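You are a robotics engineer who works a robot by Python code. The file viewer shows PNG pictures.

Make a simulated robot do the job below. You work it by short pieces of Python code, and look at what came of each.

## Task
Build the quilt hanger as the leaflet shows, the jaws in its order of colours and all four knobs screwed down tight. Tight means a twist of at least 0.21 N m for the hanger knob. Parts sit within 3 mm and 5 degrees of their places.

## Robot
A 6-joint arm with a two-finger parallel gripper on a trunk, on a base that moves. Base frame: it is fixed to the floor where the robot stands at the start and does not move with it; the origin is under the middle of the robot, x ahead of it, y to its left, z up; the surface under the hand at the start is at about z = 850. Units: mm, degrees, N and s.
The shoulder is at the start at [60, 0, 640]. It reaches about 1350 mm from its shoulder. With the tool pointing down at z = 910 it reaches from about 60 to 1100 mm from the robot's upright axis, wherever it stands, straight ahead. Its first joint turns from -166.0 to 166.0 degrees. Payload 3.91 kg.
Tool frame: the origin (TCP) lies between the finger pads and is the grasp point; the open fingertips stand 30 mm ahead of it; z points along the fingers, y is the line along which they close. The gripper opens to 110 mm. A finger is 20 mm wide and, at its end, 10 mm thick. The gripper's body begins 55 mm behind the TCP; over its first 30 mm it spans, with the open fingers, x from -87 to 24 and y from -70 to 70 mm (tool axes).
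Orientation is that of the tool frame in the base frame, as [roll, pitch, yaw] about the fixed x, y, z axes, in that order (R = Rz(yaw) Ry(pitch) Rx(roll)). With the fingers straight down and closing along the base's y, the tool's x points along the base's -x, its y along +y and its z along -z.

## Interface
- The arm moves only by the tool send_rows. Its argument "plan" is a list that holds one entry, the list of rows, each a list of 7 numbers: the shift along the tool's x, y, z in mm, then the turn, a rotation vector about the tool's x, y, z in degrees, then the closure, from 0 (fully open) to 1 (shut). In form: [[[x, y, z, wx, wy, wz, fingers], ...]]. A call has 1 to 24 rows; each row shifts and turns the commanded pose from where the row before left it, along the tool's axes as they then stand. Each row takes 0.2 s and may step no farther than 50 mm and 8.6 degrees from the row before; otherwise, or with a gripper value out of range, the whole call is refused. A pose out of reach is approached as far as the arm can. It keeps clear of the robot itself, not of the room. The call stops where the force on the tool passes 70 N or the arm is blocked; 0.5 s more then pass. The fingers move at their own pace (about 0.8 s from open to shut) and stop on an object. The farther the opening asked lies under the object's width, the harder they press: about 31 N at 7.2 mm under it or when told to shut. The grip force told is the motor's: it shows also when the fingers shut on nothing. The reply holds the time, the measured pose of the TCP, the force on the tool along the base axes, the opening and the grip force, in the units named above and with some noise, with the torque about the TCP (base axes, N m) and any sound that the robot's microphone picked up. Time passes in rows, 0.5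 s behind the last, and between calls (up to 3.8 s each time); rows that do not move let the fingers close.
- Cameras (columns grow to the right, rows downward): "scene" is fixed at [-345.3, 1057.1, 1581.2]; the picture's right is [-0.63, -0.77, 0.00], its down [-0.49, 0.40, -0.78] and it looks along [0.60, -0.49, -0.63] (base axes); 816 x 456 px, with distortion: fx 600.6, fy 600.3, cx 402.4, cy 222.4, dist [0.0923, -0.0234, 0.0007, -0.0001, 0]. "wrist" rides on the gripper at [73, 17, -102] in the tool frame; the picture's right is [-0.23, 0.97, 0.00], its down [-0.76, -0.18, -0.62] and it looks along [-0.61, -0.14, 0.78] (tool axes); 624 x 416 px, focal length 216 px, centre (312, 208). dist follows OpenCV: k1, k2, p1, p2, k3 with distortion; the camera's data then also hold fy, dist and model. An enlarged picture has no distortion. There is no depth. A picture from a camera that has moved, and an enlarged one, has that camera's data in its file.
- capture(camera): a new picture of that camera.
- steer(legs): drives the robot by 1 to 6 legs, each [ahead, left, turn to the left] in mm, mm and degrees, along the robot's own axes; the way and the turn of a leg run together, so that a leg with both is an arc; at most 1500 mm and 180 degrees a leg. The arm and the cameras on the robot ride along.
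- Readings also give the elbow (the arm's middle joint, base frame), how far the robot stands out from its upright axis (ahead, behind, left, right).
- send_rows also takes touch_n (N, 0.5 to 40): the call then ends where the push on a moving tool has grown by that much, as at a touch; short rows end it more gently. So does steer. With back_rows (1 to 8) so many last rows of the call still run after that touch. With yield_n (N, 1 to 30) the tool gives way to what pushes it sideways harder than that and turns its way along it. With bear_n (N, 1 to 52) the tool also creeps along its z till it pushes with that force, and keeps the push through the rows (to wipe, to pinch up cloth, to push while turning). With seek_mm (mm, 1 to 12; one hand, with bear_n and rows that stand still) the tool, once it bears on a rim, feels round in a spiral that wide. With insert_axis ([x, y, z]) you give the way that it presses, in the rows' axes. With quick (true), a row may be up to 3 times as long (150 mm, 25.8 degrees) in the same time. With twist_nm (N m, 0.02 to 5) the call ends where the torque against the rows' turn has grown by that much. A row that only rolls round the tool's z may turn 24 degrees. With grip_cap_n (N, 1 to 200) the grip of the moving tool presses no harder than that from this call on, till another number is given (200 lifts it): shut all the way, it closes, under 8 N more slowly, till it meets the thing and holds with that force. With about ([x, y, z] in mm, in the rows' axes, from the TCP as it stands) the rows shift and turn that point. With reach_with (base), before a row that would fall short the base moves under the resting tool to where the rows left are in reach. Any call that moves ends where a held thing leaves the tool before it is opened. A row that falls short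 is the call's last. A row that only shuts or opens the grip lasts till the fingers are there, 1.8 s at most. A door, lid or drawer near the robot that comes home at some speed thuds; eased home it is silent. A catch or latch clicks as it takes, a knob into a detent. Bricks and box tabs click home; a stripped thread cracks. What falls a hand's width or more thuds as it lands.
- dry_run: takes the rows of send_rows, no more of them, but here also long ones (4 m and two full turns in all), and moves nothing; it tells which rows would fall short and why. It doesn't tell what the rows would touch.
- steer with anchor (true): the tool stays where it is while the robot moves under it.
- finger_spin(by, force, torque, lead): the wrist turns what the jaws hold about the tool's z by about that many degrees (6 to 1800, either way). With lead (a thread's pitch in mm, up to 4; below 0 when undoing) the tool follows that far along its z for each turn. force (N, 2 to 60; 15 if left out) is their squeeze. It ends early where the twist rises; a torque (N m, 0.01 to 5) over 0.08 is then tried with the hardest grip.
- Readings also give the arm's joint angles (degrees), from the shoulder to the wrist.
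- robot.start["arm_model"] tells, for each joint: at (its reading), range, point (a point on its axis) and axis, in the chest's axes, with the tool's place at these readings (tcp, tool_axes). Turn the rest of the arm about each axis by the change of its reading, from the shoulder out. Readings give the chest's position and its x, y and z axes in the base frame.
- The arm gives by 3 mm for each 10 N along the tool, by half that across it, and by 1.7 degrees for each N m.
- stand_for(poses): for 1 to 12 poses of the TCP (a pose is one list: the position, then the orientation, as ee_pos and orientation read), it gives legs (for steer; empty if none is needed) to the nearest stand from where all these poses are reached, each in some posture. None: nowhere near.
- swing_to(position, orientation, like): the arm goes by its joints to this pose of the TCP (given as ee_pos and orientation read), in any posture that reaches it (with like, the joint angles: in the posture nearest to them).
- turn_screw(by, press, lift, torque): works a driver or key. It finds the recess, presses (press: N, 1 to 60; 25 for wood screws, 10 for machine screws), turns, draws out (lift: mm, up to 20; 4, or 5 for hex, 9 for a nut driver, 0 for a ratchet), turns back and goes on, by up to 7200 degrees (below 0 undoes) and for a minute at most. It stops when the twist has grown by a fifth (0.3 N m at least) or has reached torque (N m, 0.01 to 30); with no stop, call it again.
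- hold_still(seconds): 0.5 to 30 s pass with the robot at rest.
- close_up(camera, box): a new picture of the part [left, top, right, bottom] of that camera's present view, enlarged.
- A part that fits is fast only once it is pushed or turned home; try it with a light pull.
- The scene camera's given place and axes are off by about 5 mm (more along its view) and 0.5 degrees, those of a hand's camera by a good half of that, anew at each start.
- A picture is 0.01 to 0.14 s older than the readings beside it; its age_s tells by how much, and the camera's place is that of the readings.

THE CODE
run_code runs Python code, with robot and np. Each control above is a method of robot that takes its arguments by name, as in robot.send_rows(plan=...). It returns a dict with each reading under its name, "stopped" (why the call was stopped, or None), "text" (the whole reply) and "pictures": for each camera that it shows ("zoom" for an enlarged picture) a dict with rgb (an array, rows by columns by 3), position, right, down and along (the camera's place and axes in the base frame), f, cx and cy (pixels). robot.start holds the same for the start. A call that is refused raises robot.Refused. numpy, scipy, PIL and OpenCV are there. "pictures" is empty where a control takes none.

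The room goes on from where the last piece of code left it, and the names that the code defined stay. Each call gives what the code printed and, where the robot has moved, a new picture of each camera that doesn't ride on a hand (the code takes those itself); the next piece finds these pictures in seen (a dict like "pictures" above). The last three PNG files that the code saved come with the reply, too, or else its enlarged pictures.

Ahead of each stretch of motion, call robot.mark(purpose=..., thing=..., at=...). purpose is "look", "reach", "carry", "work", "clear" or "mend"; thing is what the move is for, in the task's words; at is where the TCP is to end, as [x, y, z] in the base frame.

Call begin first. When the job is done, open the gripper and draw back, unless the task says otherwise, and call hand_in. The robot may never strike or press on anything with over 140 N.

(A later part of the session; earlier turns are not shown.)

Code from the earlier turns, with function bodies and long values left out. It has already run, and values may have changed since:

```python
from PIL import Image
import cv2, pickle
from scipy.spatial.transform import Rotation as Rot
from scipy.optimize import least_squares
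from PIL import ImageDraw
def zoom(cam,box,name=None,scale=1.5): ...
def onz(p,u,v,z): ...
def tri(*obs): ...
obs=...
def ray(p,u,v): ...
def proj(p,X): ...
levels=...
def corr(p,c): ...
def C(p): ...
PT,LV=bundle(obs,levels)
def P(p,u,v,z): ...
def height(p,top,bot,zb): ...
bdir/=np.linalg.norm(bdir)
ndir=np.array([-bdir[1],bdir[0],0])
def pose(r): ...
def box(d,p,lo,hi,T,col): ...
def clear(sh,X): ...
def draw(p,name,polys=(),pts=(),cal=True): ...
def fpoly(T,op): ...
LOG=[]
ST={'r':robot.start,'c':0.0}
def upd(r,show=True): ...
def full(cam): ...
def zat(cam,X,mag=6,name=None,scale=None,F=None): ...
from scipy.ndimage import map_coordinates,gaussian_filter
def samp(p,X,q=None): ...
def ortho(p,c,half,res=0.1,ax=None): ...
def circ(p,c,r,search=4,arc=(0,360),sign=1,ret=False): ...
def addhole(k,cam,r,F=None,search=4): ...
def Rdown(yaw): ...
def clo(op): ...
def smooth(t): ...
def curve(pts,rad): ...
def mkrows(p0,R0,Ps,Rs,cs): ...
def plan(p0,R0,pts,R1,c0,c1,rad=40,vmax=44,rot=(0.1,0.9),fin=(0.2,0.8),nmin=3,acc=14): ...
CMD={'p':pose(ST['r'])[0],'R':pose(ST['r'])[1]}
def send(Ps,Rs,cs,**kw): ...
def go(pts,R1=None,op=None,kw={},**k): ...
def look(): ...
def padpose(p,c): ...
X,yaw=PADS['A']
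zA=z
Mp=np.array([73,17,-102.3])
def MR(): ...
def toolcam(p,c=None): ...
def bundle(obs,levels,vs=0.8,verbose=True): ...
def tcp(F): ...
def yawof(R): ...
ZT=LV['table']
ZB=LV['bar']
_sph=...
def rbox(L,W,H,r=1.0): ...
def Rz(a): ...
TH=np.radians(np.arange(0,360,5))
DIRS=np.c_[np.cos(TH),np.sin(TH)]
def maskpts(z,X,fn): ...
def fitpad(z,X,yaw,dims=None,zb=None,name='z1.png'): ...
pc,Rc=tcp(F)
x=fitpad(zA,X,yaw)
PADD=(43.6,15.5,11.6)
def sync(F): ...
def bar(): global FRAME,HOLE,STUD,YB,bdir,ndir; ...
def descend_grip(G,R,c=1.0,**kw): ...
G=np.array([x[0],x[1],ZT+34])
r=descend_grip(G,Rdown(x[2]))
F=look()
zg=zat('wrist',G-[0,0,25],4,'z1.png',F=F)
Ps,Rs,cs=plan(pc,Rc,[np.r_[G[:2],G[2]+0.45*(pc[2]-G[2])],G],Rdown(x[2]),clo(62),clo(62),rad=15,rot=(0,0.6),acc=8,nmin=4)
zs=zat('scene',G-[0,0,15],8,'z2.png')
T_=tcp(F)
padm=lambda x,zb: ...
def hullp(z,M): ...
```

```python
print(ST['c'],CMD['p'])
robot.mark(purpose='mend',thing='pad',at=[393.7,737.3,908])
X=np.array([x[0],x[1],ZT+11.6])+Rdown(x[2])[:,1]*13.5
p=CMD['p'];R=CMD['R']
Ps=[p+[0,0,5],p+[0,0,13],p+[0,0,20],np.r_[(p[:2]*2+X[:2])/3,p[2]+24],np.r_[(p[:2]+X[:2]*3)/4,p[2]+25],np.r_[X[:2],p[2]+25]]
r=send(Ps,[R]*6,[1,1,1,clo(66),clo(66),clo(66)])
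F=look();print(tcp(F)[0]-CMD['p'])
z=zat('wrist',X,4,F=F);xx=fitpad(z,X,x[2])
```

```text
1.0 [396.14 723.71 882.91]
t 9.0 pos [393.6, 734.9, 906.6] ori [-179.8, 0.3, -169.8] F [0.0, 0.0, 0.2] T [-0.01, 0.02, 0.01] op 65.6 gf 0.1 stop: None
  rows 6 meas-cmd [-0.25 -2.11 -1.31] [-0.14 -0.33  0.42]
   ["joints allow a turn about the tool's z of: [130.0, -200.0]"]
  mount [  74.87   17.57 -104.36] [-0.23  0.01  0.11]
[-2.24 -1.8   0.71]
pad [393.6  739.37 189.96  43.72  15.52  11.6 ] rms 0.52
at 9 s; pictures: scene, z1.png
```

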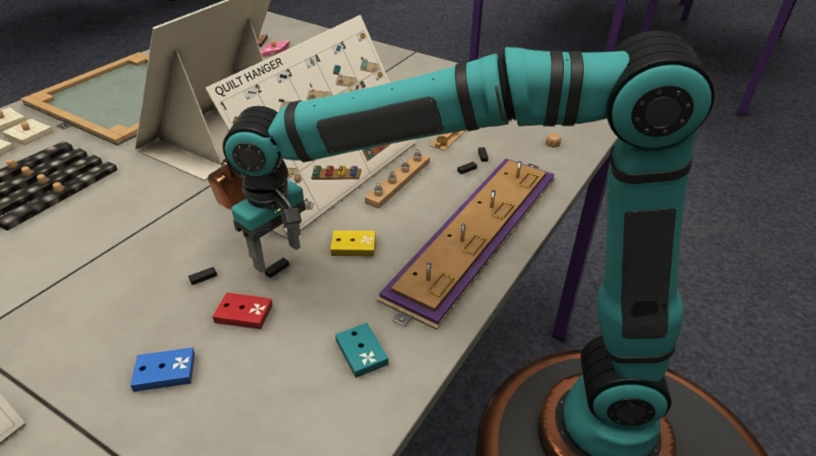

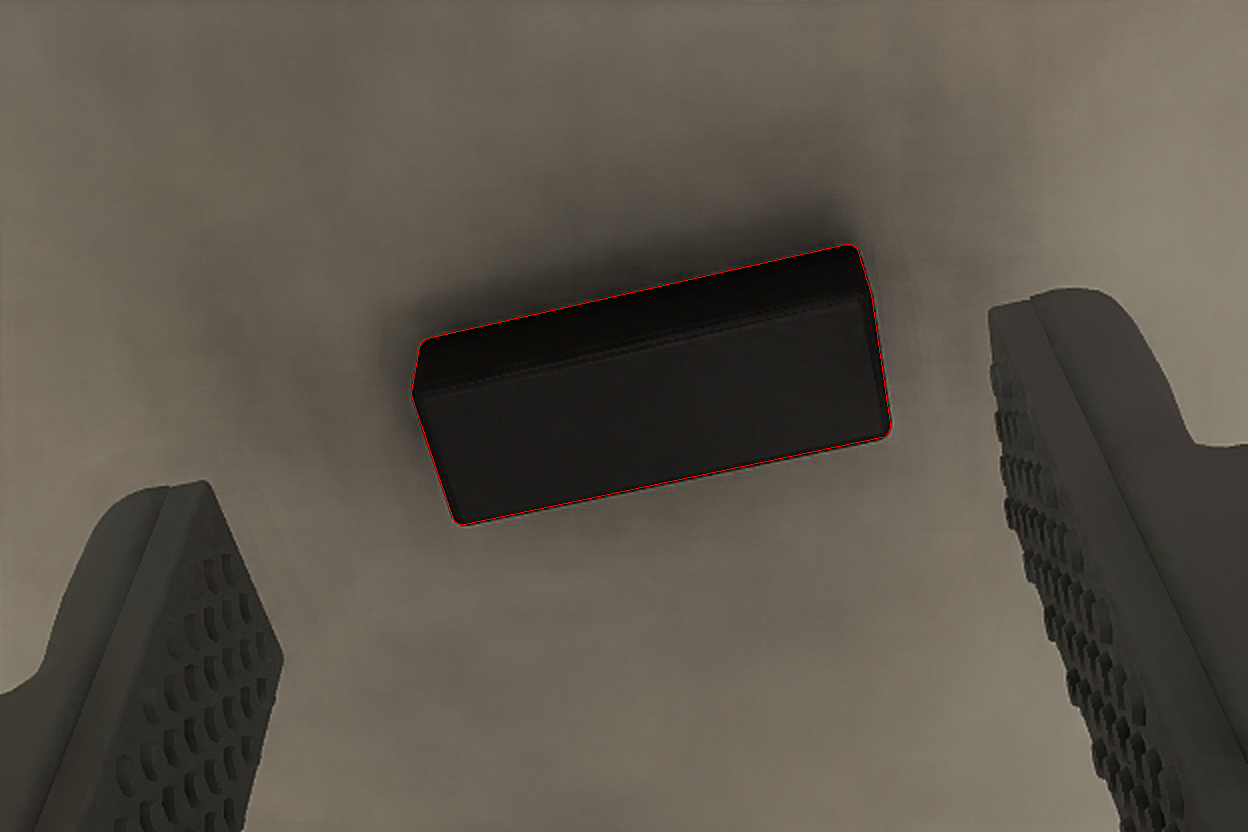

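```python
sync(F);x=xx
G=np.array([x[0],x[1],ZT+35])
robot.mark(purpose='reach',thing='pad',at=list(map(float,G)))
def descend(G,R=None,k=0.55,kw={},acc=6,op=None):
    R=CMD['R'] if R is None else R
    return send(*plan(CMD['p'],CMD['R'],[np.r_[G[:2],G[2]+k*(CMD['p'][2]-G[2])],G],R,ST['c'],ST['c'] if op is None else clo(op),rad=10,rot=(0,0.6),fin=(0,0.4),acc=acc,nmin=3),**kw)
r=descend(G,Rdown(x[2]),kw=dict(touch_n=5))
F=look();print(tcp(F)[0]-CMD['p'])
z=zat('wrist',G-[0,0,25],4,F=F);xx=fitpad(z,G-[0,0,23],x[2])
zs=zat('scene',G-[0,0,15],8,'z2.png');draw(zs,'z2.png',fpoly(tcp(F),r['opening'])+[(hullp(zs,padm(x,ZT)),'lime')])
```

```text
t 10.7 pos [394.7, 739.6, 882.5] ori [-179.9, -0.3, -170.2] F [-0.1, -0.7, 0.0] T [0.01, -0.01, 0.02] op 65.6 gf 0.0 stop: None
  rows 4 meas-cmd [ 1.1   0.23 -1.41] [-0.15  0.28 -0.16]
   ["joints allow a turn about the tool's z of: [130.0, -200.0]"]
  mount [  73.81   16.84 -103.34] [-0.21  0.04 -0.01]
[ 0.26  0.07 -0.41]
pad [392.53 739.3  189.86  43.32  15.37  11.42] rms 0.74
at 11 s; pictures: scene, z1.png, z2.png
```

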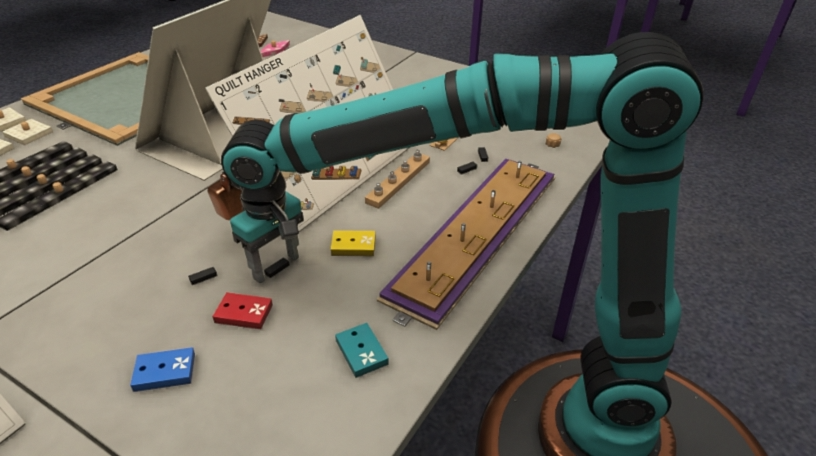

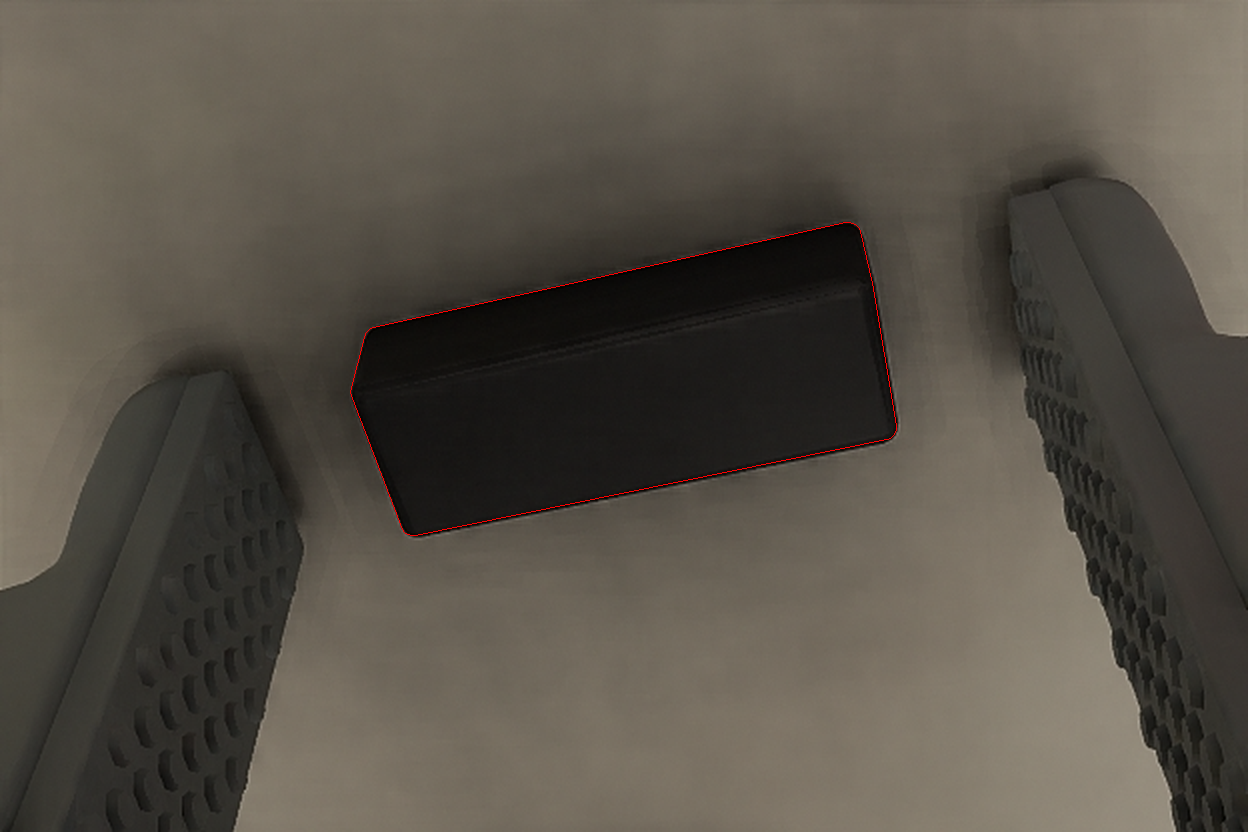

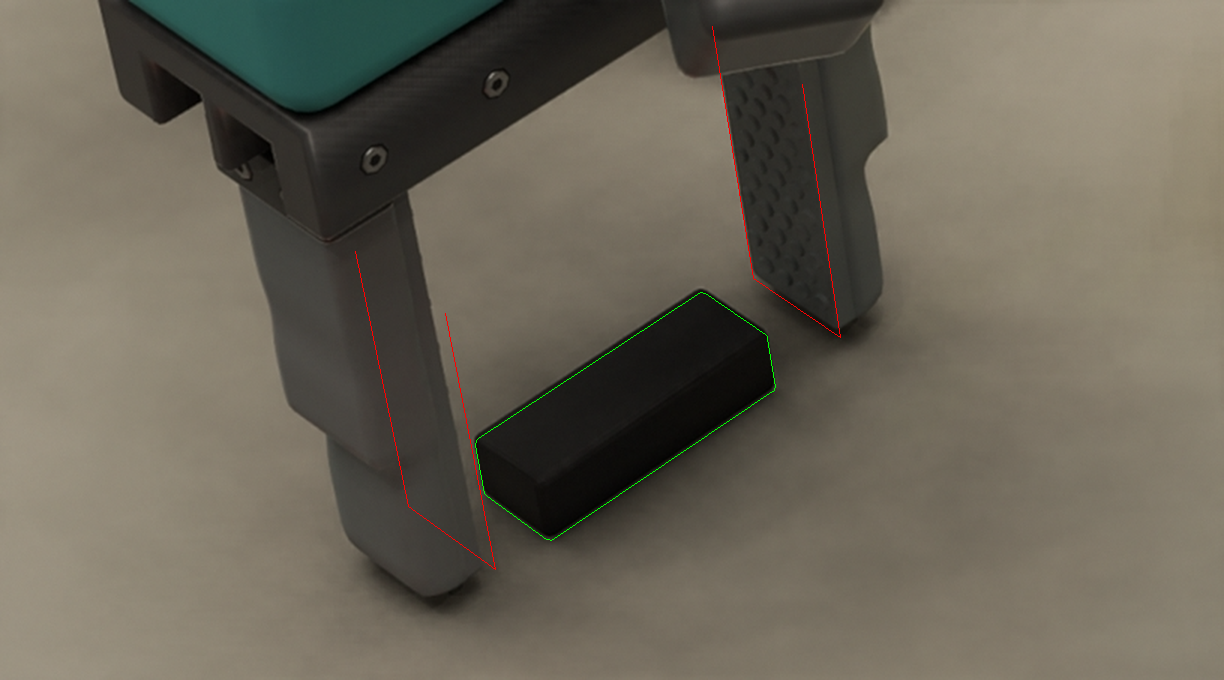

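```python
def grip(op,**kw): return send([CMD['p']],[CMD['R']],[clo(op)],**kw)
r=grip(37.5)
F=look();print(tcp(F)[0]-CMD['p'])
z=zat('wrist',G-[0,0,25],4,'z1.png',F=F)
zs=zat('scene',G-[0,0,15],8,'z2.png')
```

```text
t 11.8 pos [394.3, 740.0, 882.6] ori [-180.0, -0.2, -170.2] F [0.2, 0.7, 2.0] T [-0.03, 0.03, 0.0] op 42.7 gf 21.5 stop: None
  rows 1 meas-cmd [ 0.7   0.63 -1.31] [-0.03  0.2  -0.16]
   ['mean force: [0.24, 0.16, 0.1]', "joints allow a turn about the tool's z of: [130.0, -200.0]"]
  mount [  73.23   16.44 -103.75] [-0.15 -0.11 -0.02]
[0.76 0.12 0.27]
at 12 s; pictures: scene, z1.png, z2.png
```

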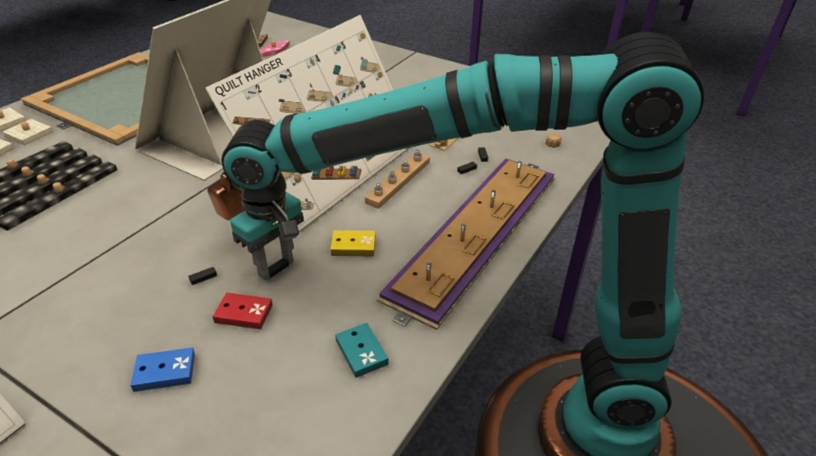

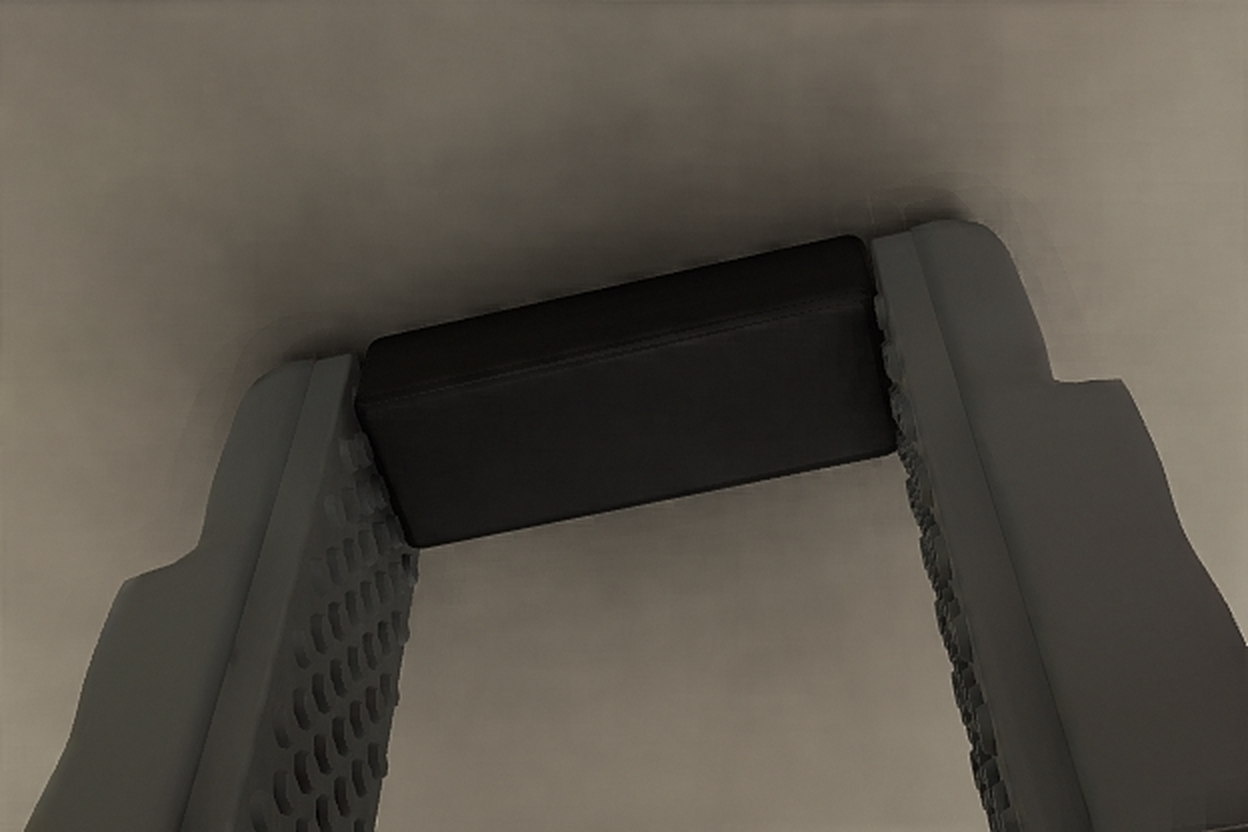

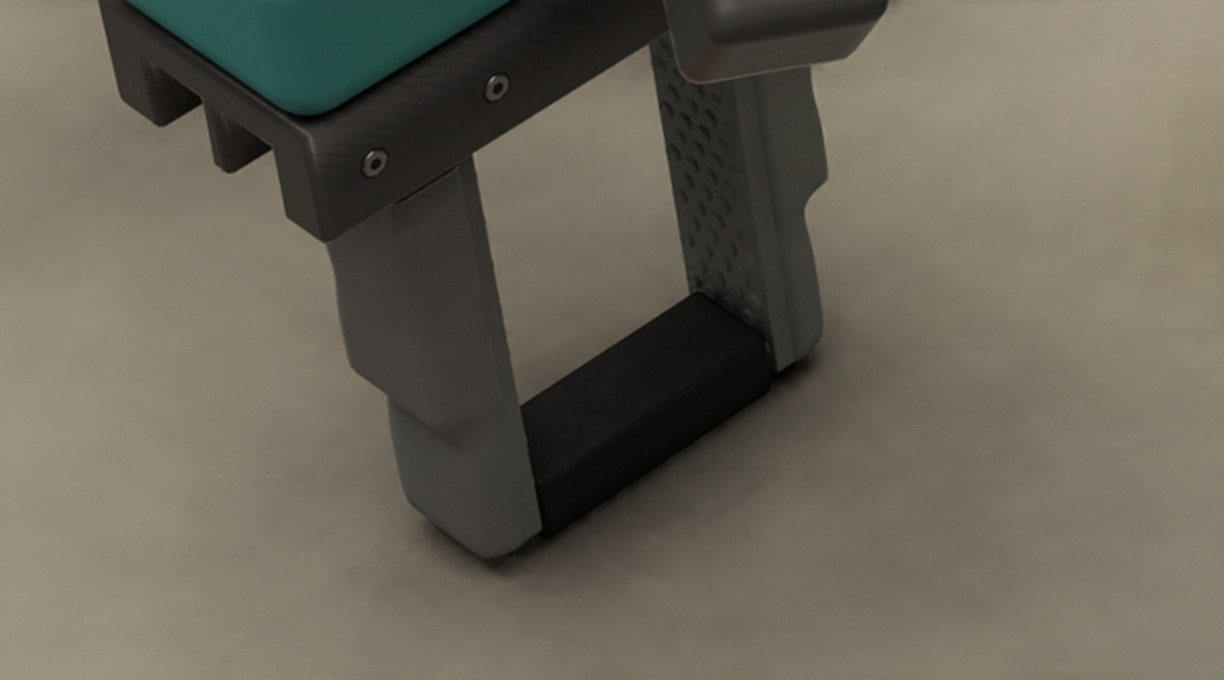

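```python
zheld=z
T=np.r_[FRAME[0][:2],ZB+35]
robot.mark(purpose='carry',thing='pad',at=list(map(float,T)))
r=go([np.r_[G[:2],975],np.r_[T[:2],975],T+[0,0,27]],Rdown(YB),rad=[(65,70),(45,35)])
F=look();print(tcp(F)[0]-CMD['p'])
z=zat('wrist',FRAME[0]+[0,0,14],3.5,'z2.png',F=F)
Image.fromarray(F['rgb']).resize((1248,832),Image.LANCZOS).save('z3.png')
```

```text
t 15.1 pos [167.6, 557.7, 933.3] ori [-179.9, -0.1, -162.2] F [-0.3, 0.0, -0.2] T [0.01, -0.02, -0.01] op 42.7 gf 21.7 stop: None
  rows 12 meas-cmd [ 0.29  1.62 -0.77] [-0.13  0.06 -0.38]
   ["joints allow a turn about the tool's z of: [140.0, -200.0]"]
  mount [  72.81   16.   -101.7 ] [-0.15  0.01  0.2 ]
[ 0.77  0.53 -1.38]
at 15 s; pictures: scene, z2.png, z3.png
```

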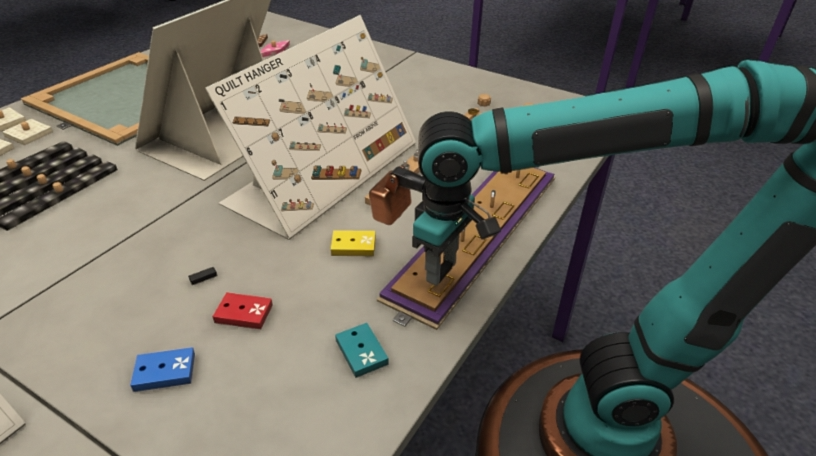

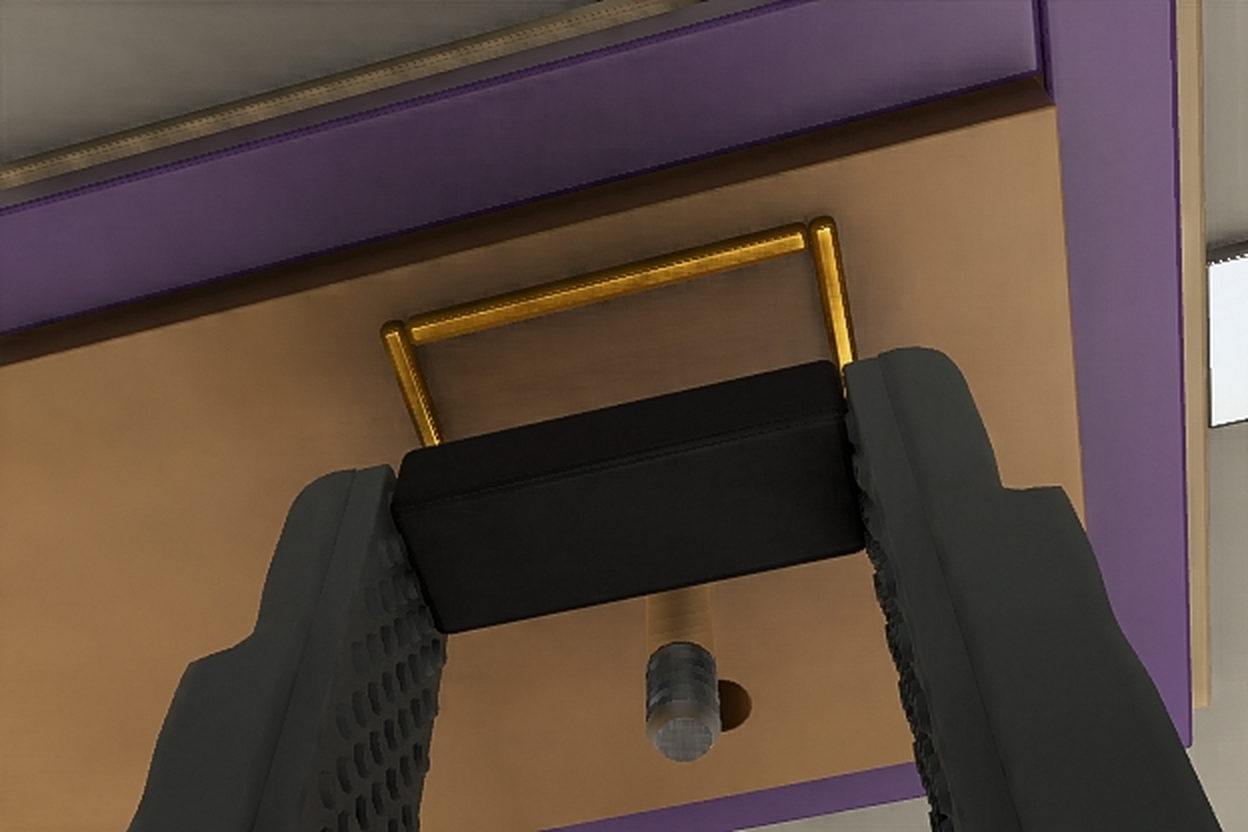

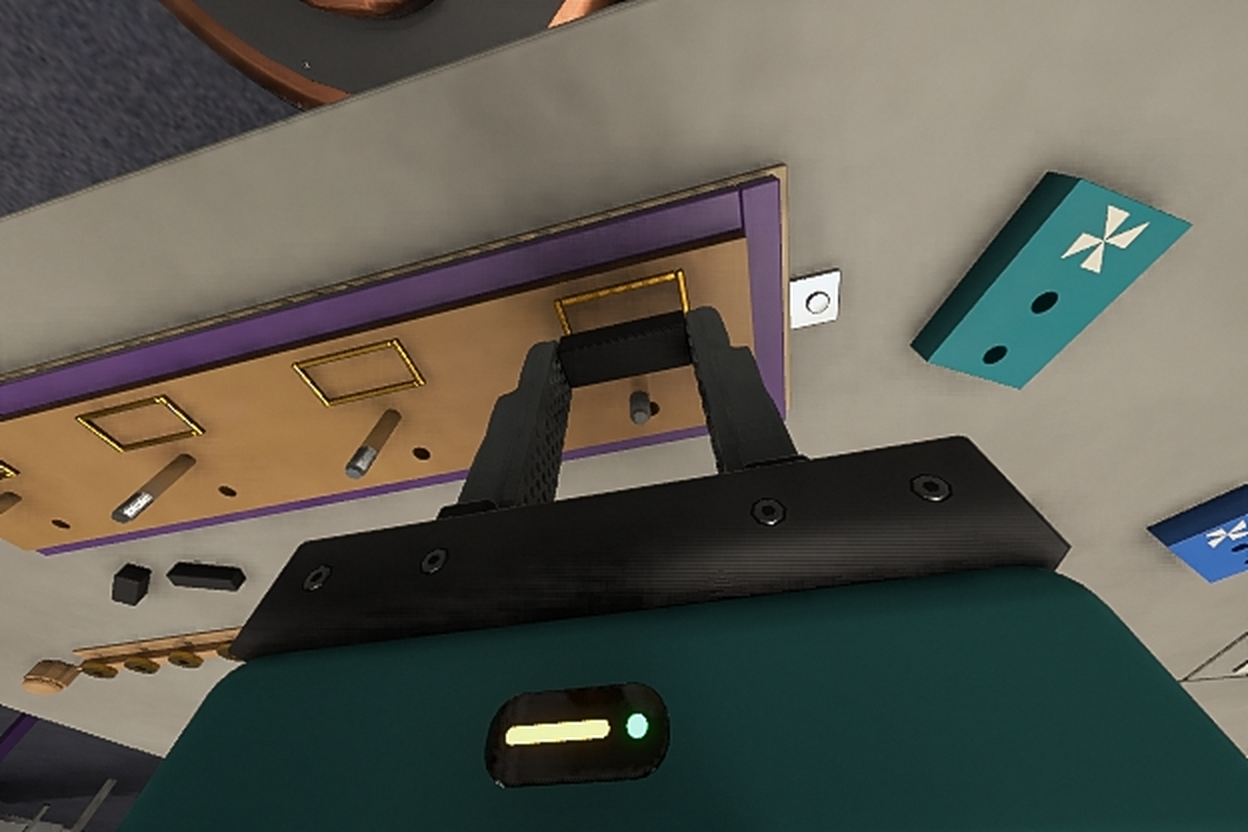

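```python
zh=z
for k in ['hole2','hole3','hole4']: addhole(k,'wrist',4.45,F)
for k in ['tealmid','tealend']: addhole(k,'wrist',4.85,F)
obs['barc2'].append((zh,1056,105));obs['stud1top'].append((zh,684,738))
bundle(obs,levels);ZT=LV['table'];ZB=LV['bar'];bar()
def shiftF(p,d): q=dict(p);q['position']=np.array(p['position'])+d;return q
def locate(F,marks,vs=0.8,verbose=True):
    """marks: (picture, known point, pixel). Returns the shift of the camera's reading"""
    def f(d): return np.r_[np.concatenate([(proj(shiftF(C(p),d),X)-uv)/1.2 for p,X,uv in marks]),d/vs]
    s=least_squares(f,np.zeros(3),loss='soft_l1')
    if verbose: print('  locate',s.x,'res',(s.fun[:-3]*1.2).round(1))
    return s.x
mk=[(p,PT[k],np.array([u,v])) for k in obs for p,u,v in obs[k] if p['view']==F['view']]
d=locate(F,mk)
def grid(img,c,half,res,ax,step=5):
    im=Image.fromarray(np.clip(img,0,255).astype(np.uint8));dr=ImageDraw.Draw(im);hx,hy=half
    for a in np.arange(-100,101,step):
        if abs(a)<=hx: dr.line([((a+hx)/res,0),((a+hx)/res,8)],fill='white');dr.text(((a+hx)/res+2,8),str(a),fill='white')
        if abs(a)<=hy: dr.line([(0,(hy-a)/res),(8,(hy-a)/res)],fill='white');dr.text((10,(hy-a)/res-5),str(a),fill='white')
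    return im
z2=zat('wrist',FRAME[1],5,F=F)
o1,_=ortho(shiftF(zh,d),FRAME[0]+[0,0,2.5],(30,16),0.05,(bdir,ndir));o2,_=ortho(shiftF(z2,d),FRAME[1]+[0,0,2.5],(30,16),0.05,(bdir,ndir))
grid(o1,0,(30,16),0.05,0).save('z1.png');grid(o2,0,(30,16),0.05,0).save('z2.png')
zs=zat('scene',FRAME[2],10,'z3.png')
```

```text
hole2 wrist [-0.66  0.72  0.  ] 4.42 0.034
hole3 wrist [-1.02  1.5   0.  ] 4.42 0.036
hole4 wrist [-1.46  2.37  0.  ] 4.37 0.059
tealmid wrist [ 0.38 -1.66  0.  ] 4.84 0.042
tealend wrist [ 0.21 -1.43  0.  ] 4.84 0.038
cost 19.55250306544832 S [-1.21 -3.57 -2.35  0.15 -0.11 -0.37] W [-0.35 -1.18  1.51  0.06 -0.15  0.3 ]
sd [1.76 1.5  1.98 0.08 0.11 0.09 0.27 0.27 0.43 0.08 0.09 0.11 0.94 0.91 0.93 0.98 1.41 2.86]
{'bar': 871.8, 'stud': 910.7, 'jaw': 863.9, 'table': 848.6, 'pin': 887.4, 'knob': 867.6}
{'w0': array([ 0.98,  0.02, -0.2 , -0.01, -0.01,  0.02]), 'w1': array([-0.23, -0.41, -0.12,  0.01, -0.02,  0.  ]), 'w2': array([-0.07,  0.59, -0.46,  0.  , -0.  ,  0.01]), 'w7': array([-0.44, -0.14,  1.07,  0.  ,  0.03, -0.02])}
fing [array([-1., -0.]), array([1., 5.]), array([-0., -5.]), array([-0.,  4.]), array([ 1., -2.]), array([5., 2.]), array([-5., -3.])]
  locate [-0.46  0.03  1.03] res [ 0.4  0.9  1.6  1.3 -0.9  0.5 -1.5 -0.3  0.3 -1.3 -0.6  0.6  0.4 -1.2]
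at 15 s; pictures: z1.png, z2.png, z3.png
```

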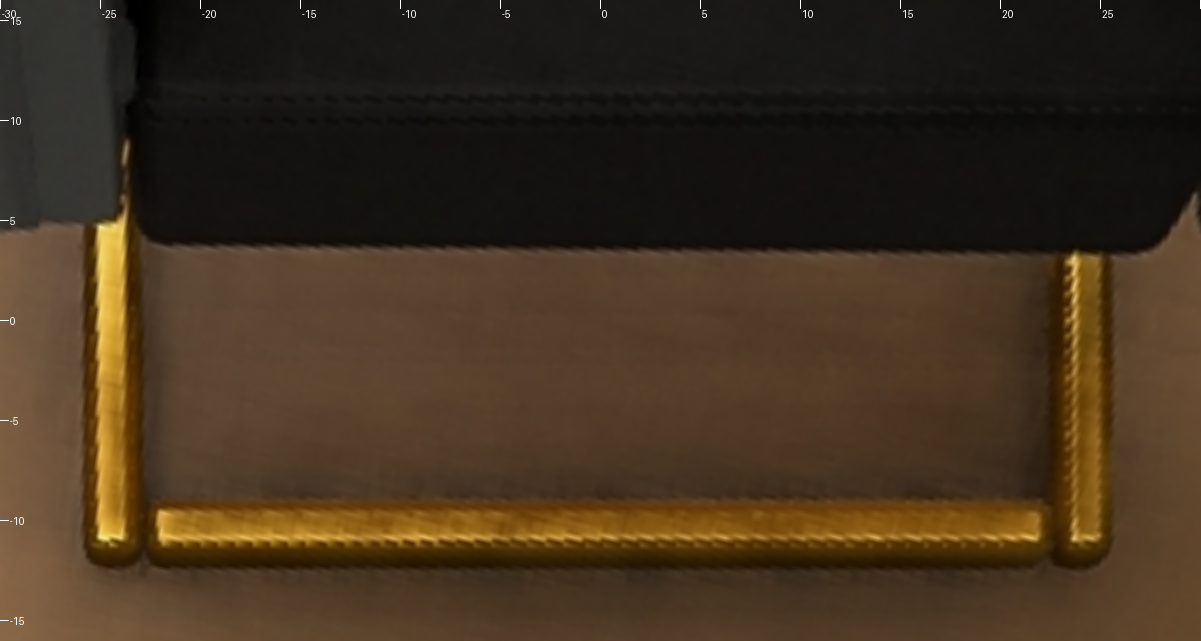

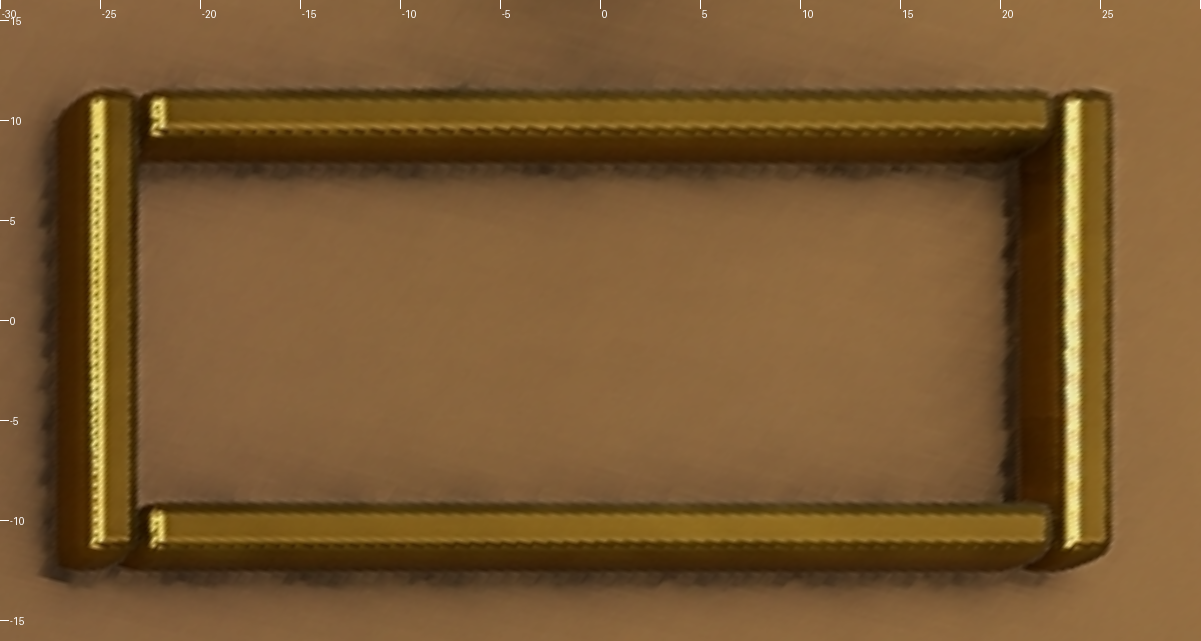

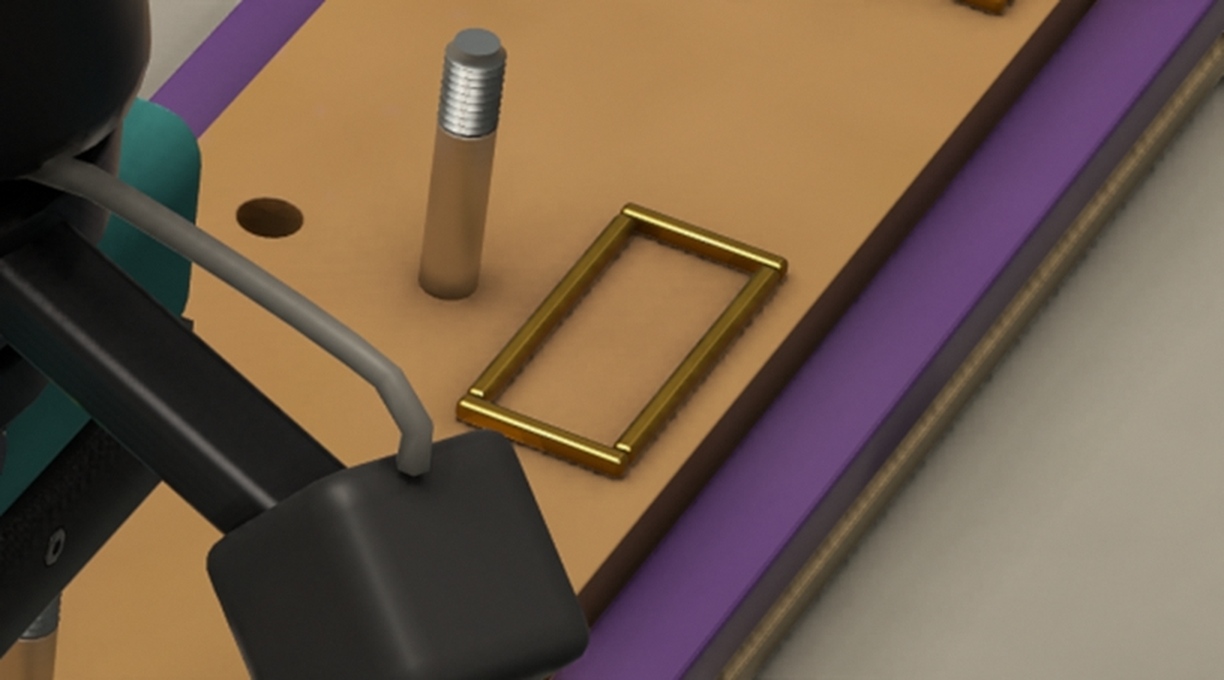

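```python
PADD=(43.4,15.45,11.5)
def heldpad(z,z0=35):
    q=toolcam(z);s_=z['scale'];im=cv2.resize(z['rgb'],None,fx=s_,fy=s_,interpolation=cv2.INTER_CUBIC).astype(float).mean(-1)
    Rf=np.diag([1,-1,-1.])
    def mod(x): return rbox(*PADD)@Rf@Rz(x[3]).T+x[:3]
    x=np.array([0,0,z0,0.])
    for it,w in enumerate((30,6)):
        M=mod(x);uv=proj(q,M);E=[]
        for sx,zz in((1,0),(-1,-PADD[2])):
            for yy in np.linspace(-17,17,18):
                c=proj(q,Rz(x[3])@np.array([sx*(PADD[1]/2-.3),yy,zz+(-.3 if zz==0 else .3)])+x[:3])
                t=np.arange(-w,w+.1,.25);nn=np.array([-.2,-.98])*sx
                g=map_coordinates(im,[c[1]+t*nn[1],c[0]+t*nn[0]],order=1);lo=g[:6].mean();hi=g[-6:].mean()
                if hi-lo>20: E.append((sx,c+nn*t[np.argmax(g>(lo+hi)/2)]))
        def f(x):
            uv=proj(q,mod(x));hull=cv2.convexHull(uv.astype(np.float32))
            return np.r_[[cv2.pointPolygonTest(hull,(float(e[0]),float(e[1])),True) for _,e in E],x[1]/0.05,(x[2]-z0)/0.1]
        s=least_squares(f,x+[0,1e-3,0,1e-3],loss='soft_l1',diff_step=None,jac=lambda x:np.stack([(f(x+h)-f(x-h))/0.04 for h in np.eye(4)*0.02],1));x=s.x
    M=mod(x);h=cv2.convexHull(proj(q,M).astype(np.float32),returnPoints=False)[:,0]
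    draw(q,'z1.png',[(M[np.r_[h,h[0]]],'red')],cal=False);print('held',x,len(E),np.abs(s.fun).mean().round(2));return x
hx=heldpad(zh,35)
pc,Rc=tcp(F);pc=pc+d;print(pc,yawof(Rc),Rc[:,2],'frame in tool',Rc.T@(FRAME[0]-pc),YB)
```

```text
held [ 1.36  0.   33.94  0.03] 36 0.67
[167.62 556.63 933.72] 197.64917383559438 [-0. -0. -1.] frame in tool [ 0.12 -0.78 61.85] 198.2356712006681
at 15 s; pictures: z1.png
```

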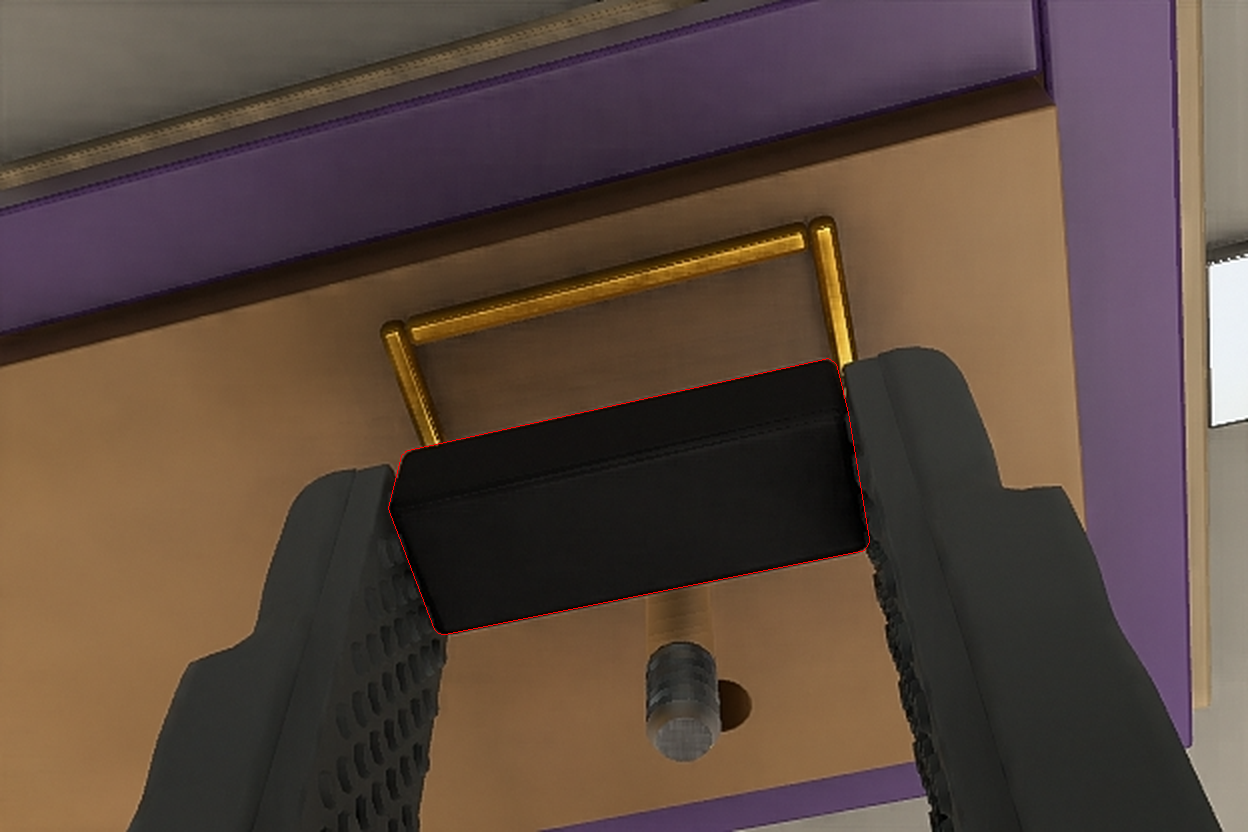

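```python
CMD['p'],CMD['R']=pc,Rc
R=Rdown(YB);T=FRAME[0]-0.2*bdir-R@np.array([0.8,0,0]);T[2]=ZB+35-1.2
robot.mark(purpose='carry',thing='pad',at=list(map(float,T)))
r=descend(T,R,kw=dict(touch_n=3))
F=look();print(tcp(F)[0]-CMD['p'],tcp(F)[0][2]-ZB)
z=zat('wrist',FRAME[0]+[0,0,5],4,'z1.png',F=F)
zs=zat('scene',FRAME[0]+[0,0,5],10,'z2.png')
```

```text
t 17.1 pos [168.1, 558.5, 910.1] ori [-179.9, -0.3, -161.3] F [0.4, -0.8, 1.0] T [-0.03, 0.04, 0.0] op 42.7 gf 21.6 stop: stopped in row 5: the force on the tool changed by as much as was asked; the commanded pose now lies on the row's line, as far along as the tool got
  rows 5 meas-cmd [-0.25  2.34  4.48] [-0.19  0.25  0.46]
   ["joints allow a turn about the tool's z of: [140.0, -200.0]", "stopped in row 5: the force on the tool changed by as much as was asked; the commanded pose now lies on the row's line, as far along as the tool got"]
  mount [  73.58   15.78 -102.54] [-0.26 -0.08 -0.07]
[-0.36  1.35  4.78] 38.57908096662163
at 17 s; pictures: scene, z1.png, z2.png
```

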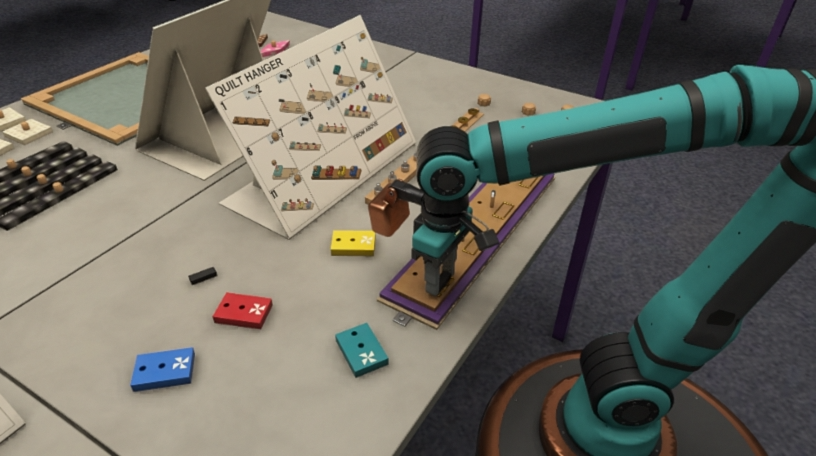

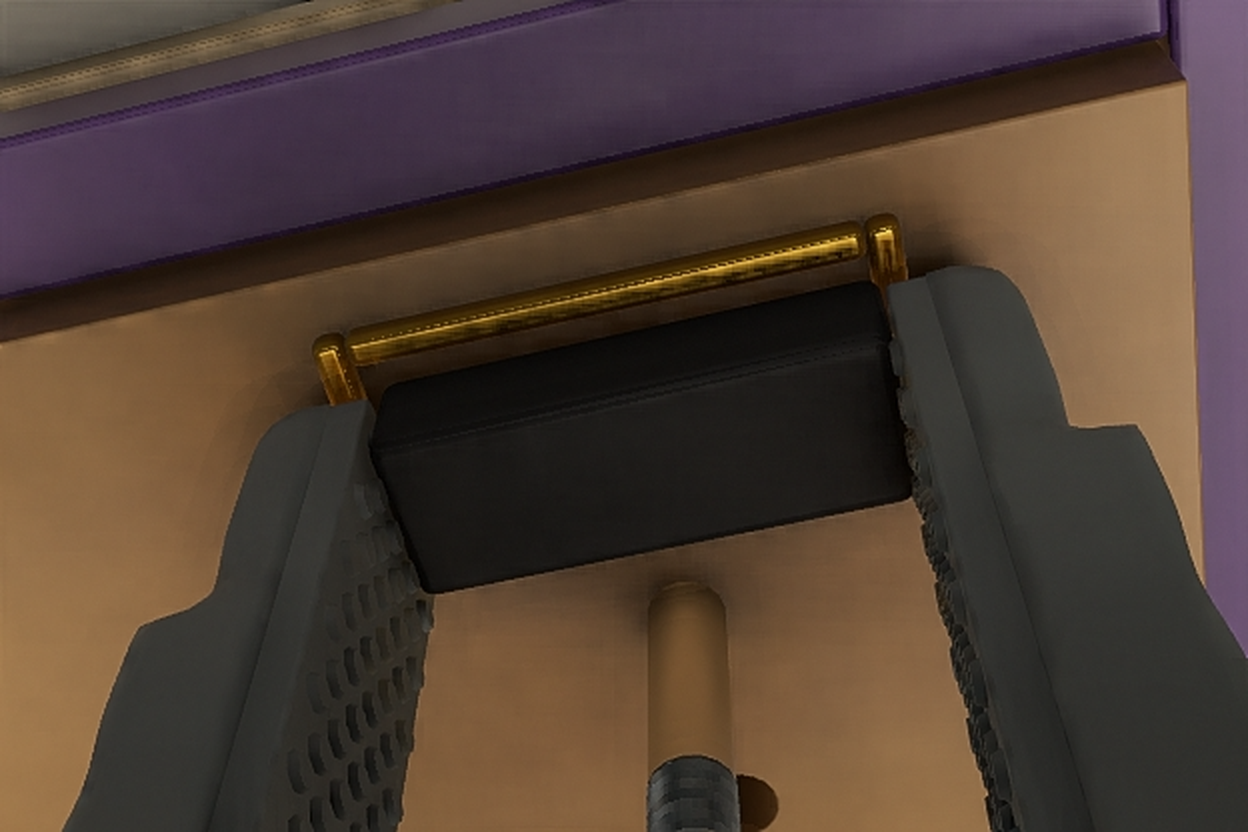

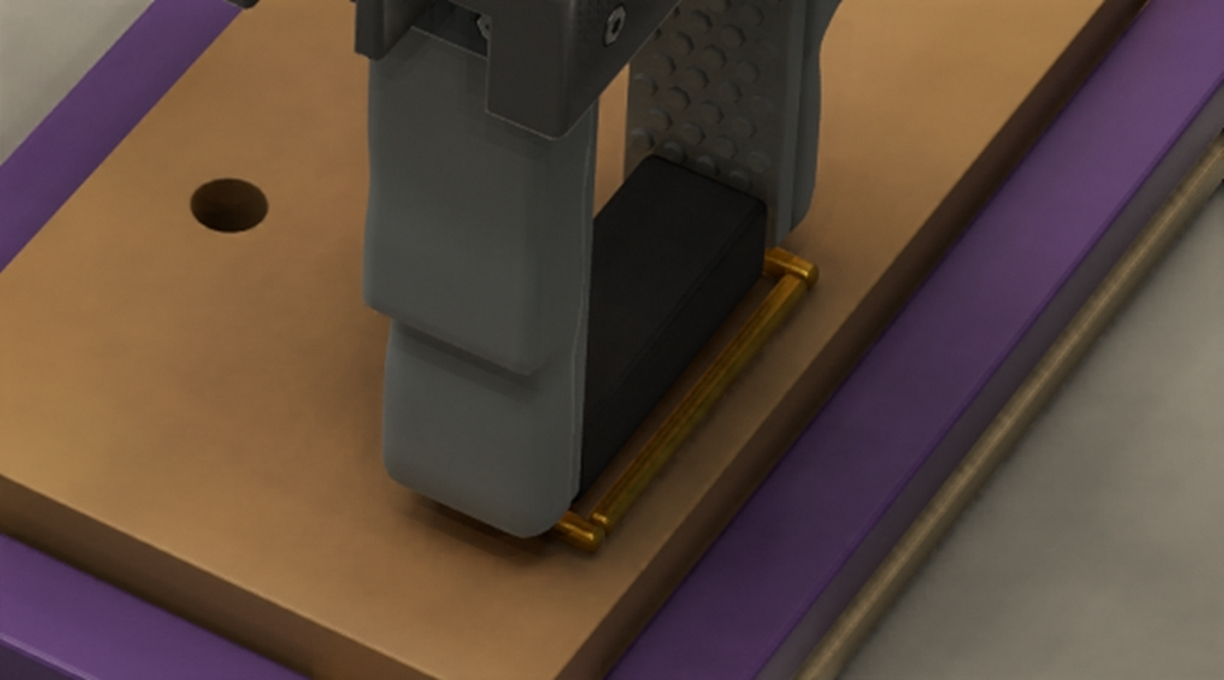

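```python
RAD={'hole1':4.42,'hole2':4.42,'hole3':4.42,'hole4':4.42,'tealmid':4.85,'tealend':4.85,'redmid':4.85,'redend':4.85,'yelmid':4.82,'yelend':4.82}
def autoloc(F,keys,extra=[],add=False):
    mk=list(extra)
    for k in keys:
        u,v=proj(C(F),PT[k])
        if not(8<u<616 and 8<v<408) or (PT[k]-F['position'])@F['along']<20: continue
        z=zat('wrist',PT[k],F=F);c,rr,e=circ(z,PT[k],RAD[k],3.2)
        ok=e<0.09 and abs(rr-RAD[k])<0.15;print('   ',k,(c-PT[k])[:2],round(rr,2),round(e,3),ok)
        if ok:
            mk.append((z,PT[k],proj(C(z),c)))
            if add: obs[k].append((z,*proj(C(z),c)))
    d=locate(F,mk);p,R=tcp(F);return p+d,R,d
def blank(): Image.new('RGB',(8,8)).save('z3.png')
pc,Rc,d=autoloc(F,['hole2','hole3','hole4','tealmid','tealend'],[(z,PT['barc2'],np.array([1186,82]))])
print(pc,pc-T,yawof(Rc),Rc[:,2]*57.3,'frame in tool',Rc.T@(FRAME[0]-0.2*bdir+[0,0,3]-pc))
o1,_=ortho(shiftF(z,d),FRAME[0]+[0,0,2.8],(30,16),0.05,(bdir,ndir));grid(o1,0,(30,16),0.05,0).save('z2.png')
hx=heldpad(z,35.5)
```

```text
hole2 [-0.25  0.56] 4.44 0.033 True
    hole3 [-0.47  1.36] 4.41 0.028 True
    tealmid [-0.23  0.18] 4.9 0.038 True
    tealend [-0.16  0.24] 4.89 0.038 True
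  locate [ 0.02 -0.52  0.25] res [ 6.4 -1.6  1.4 -0.4 -5.2  0.4 -0.8  1.5 -0.2 -0.1]
[168.01 556.99 910.66] [-0.34  0.83  5.03] 198.80224292134255 [ -0.22  -0.07 -57.3 ] frame in tool [ 0.6  -0.89 35.79]
held [ 1.07 -0.   34.3  -0.23] 25 1.23
at 17 s; pictures: z2.png, z1.png
```

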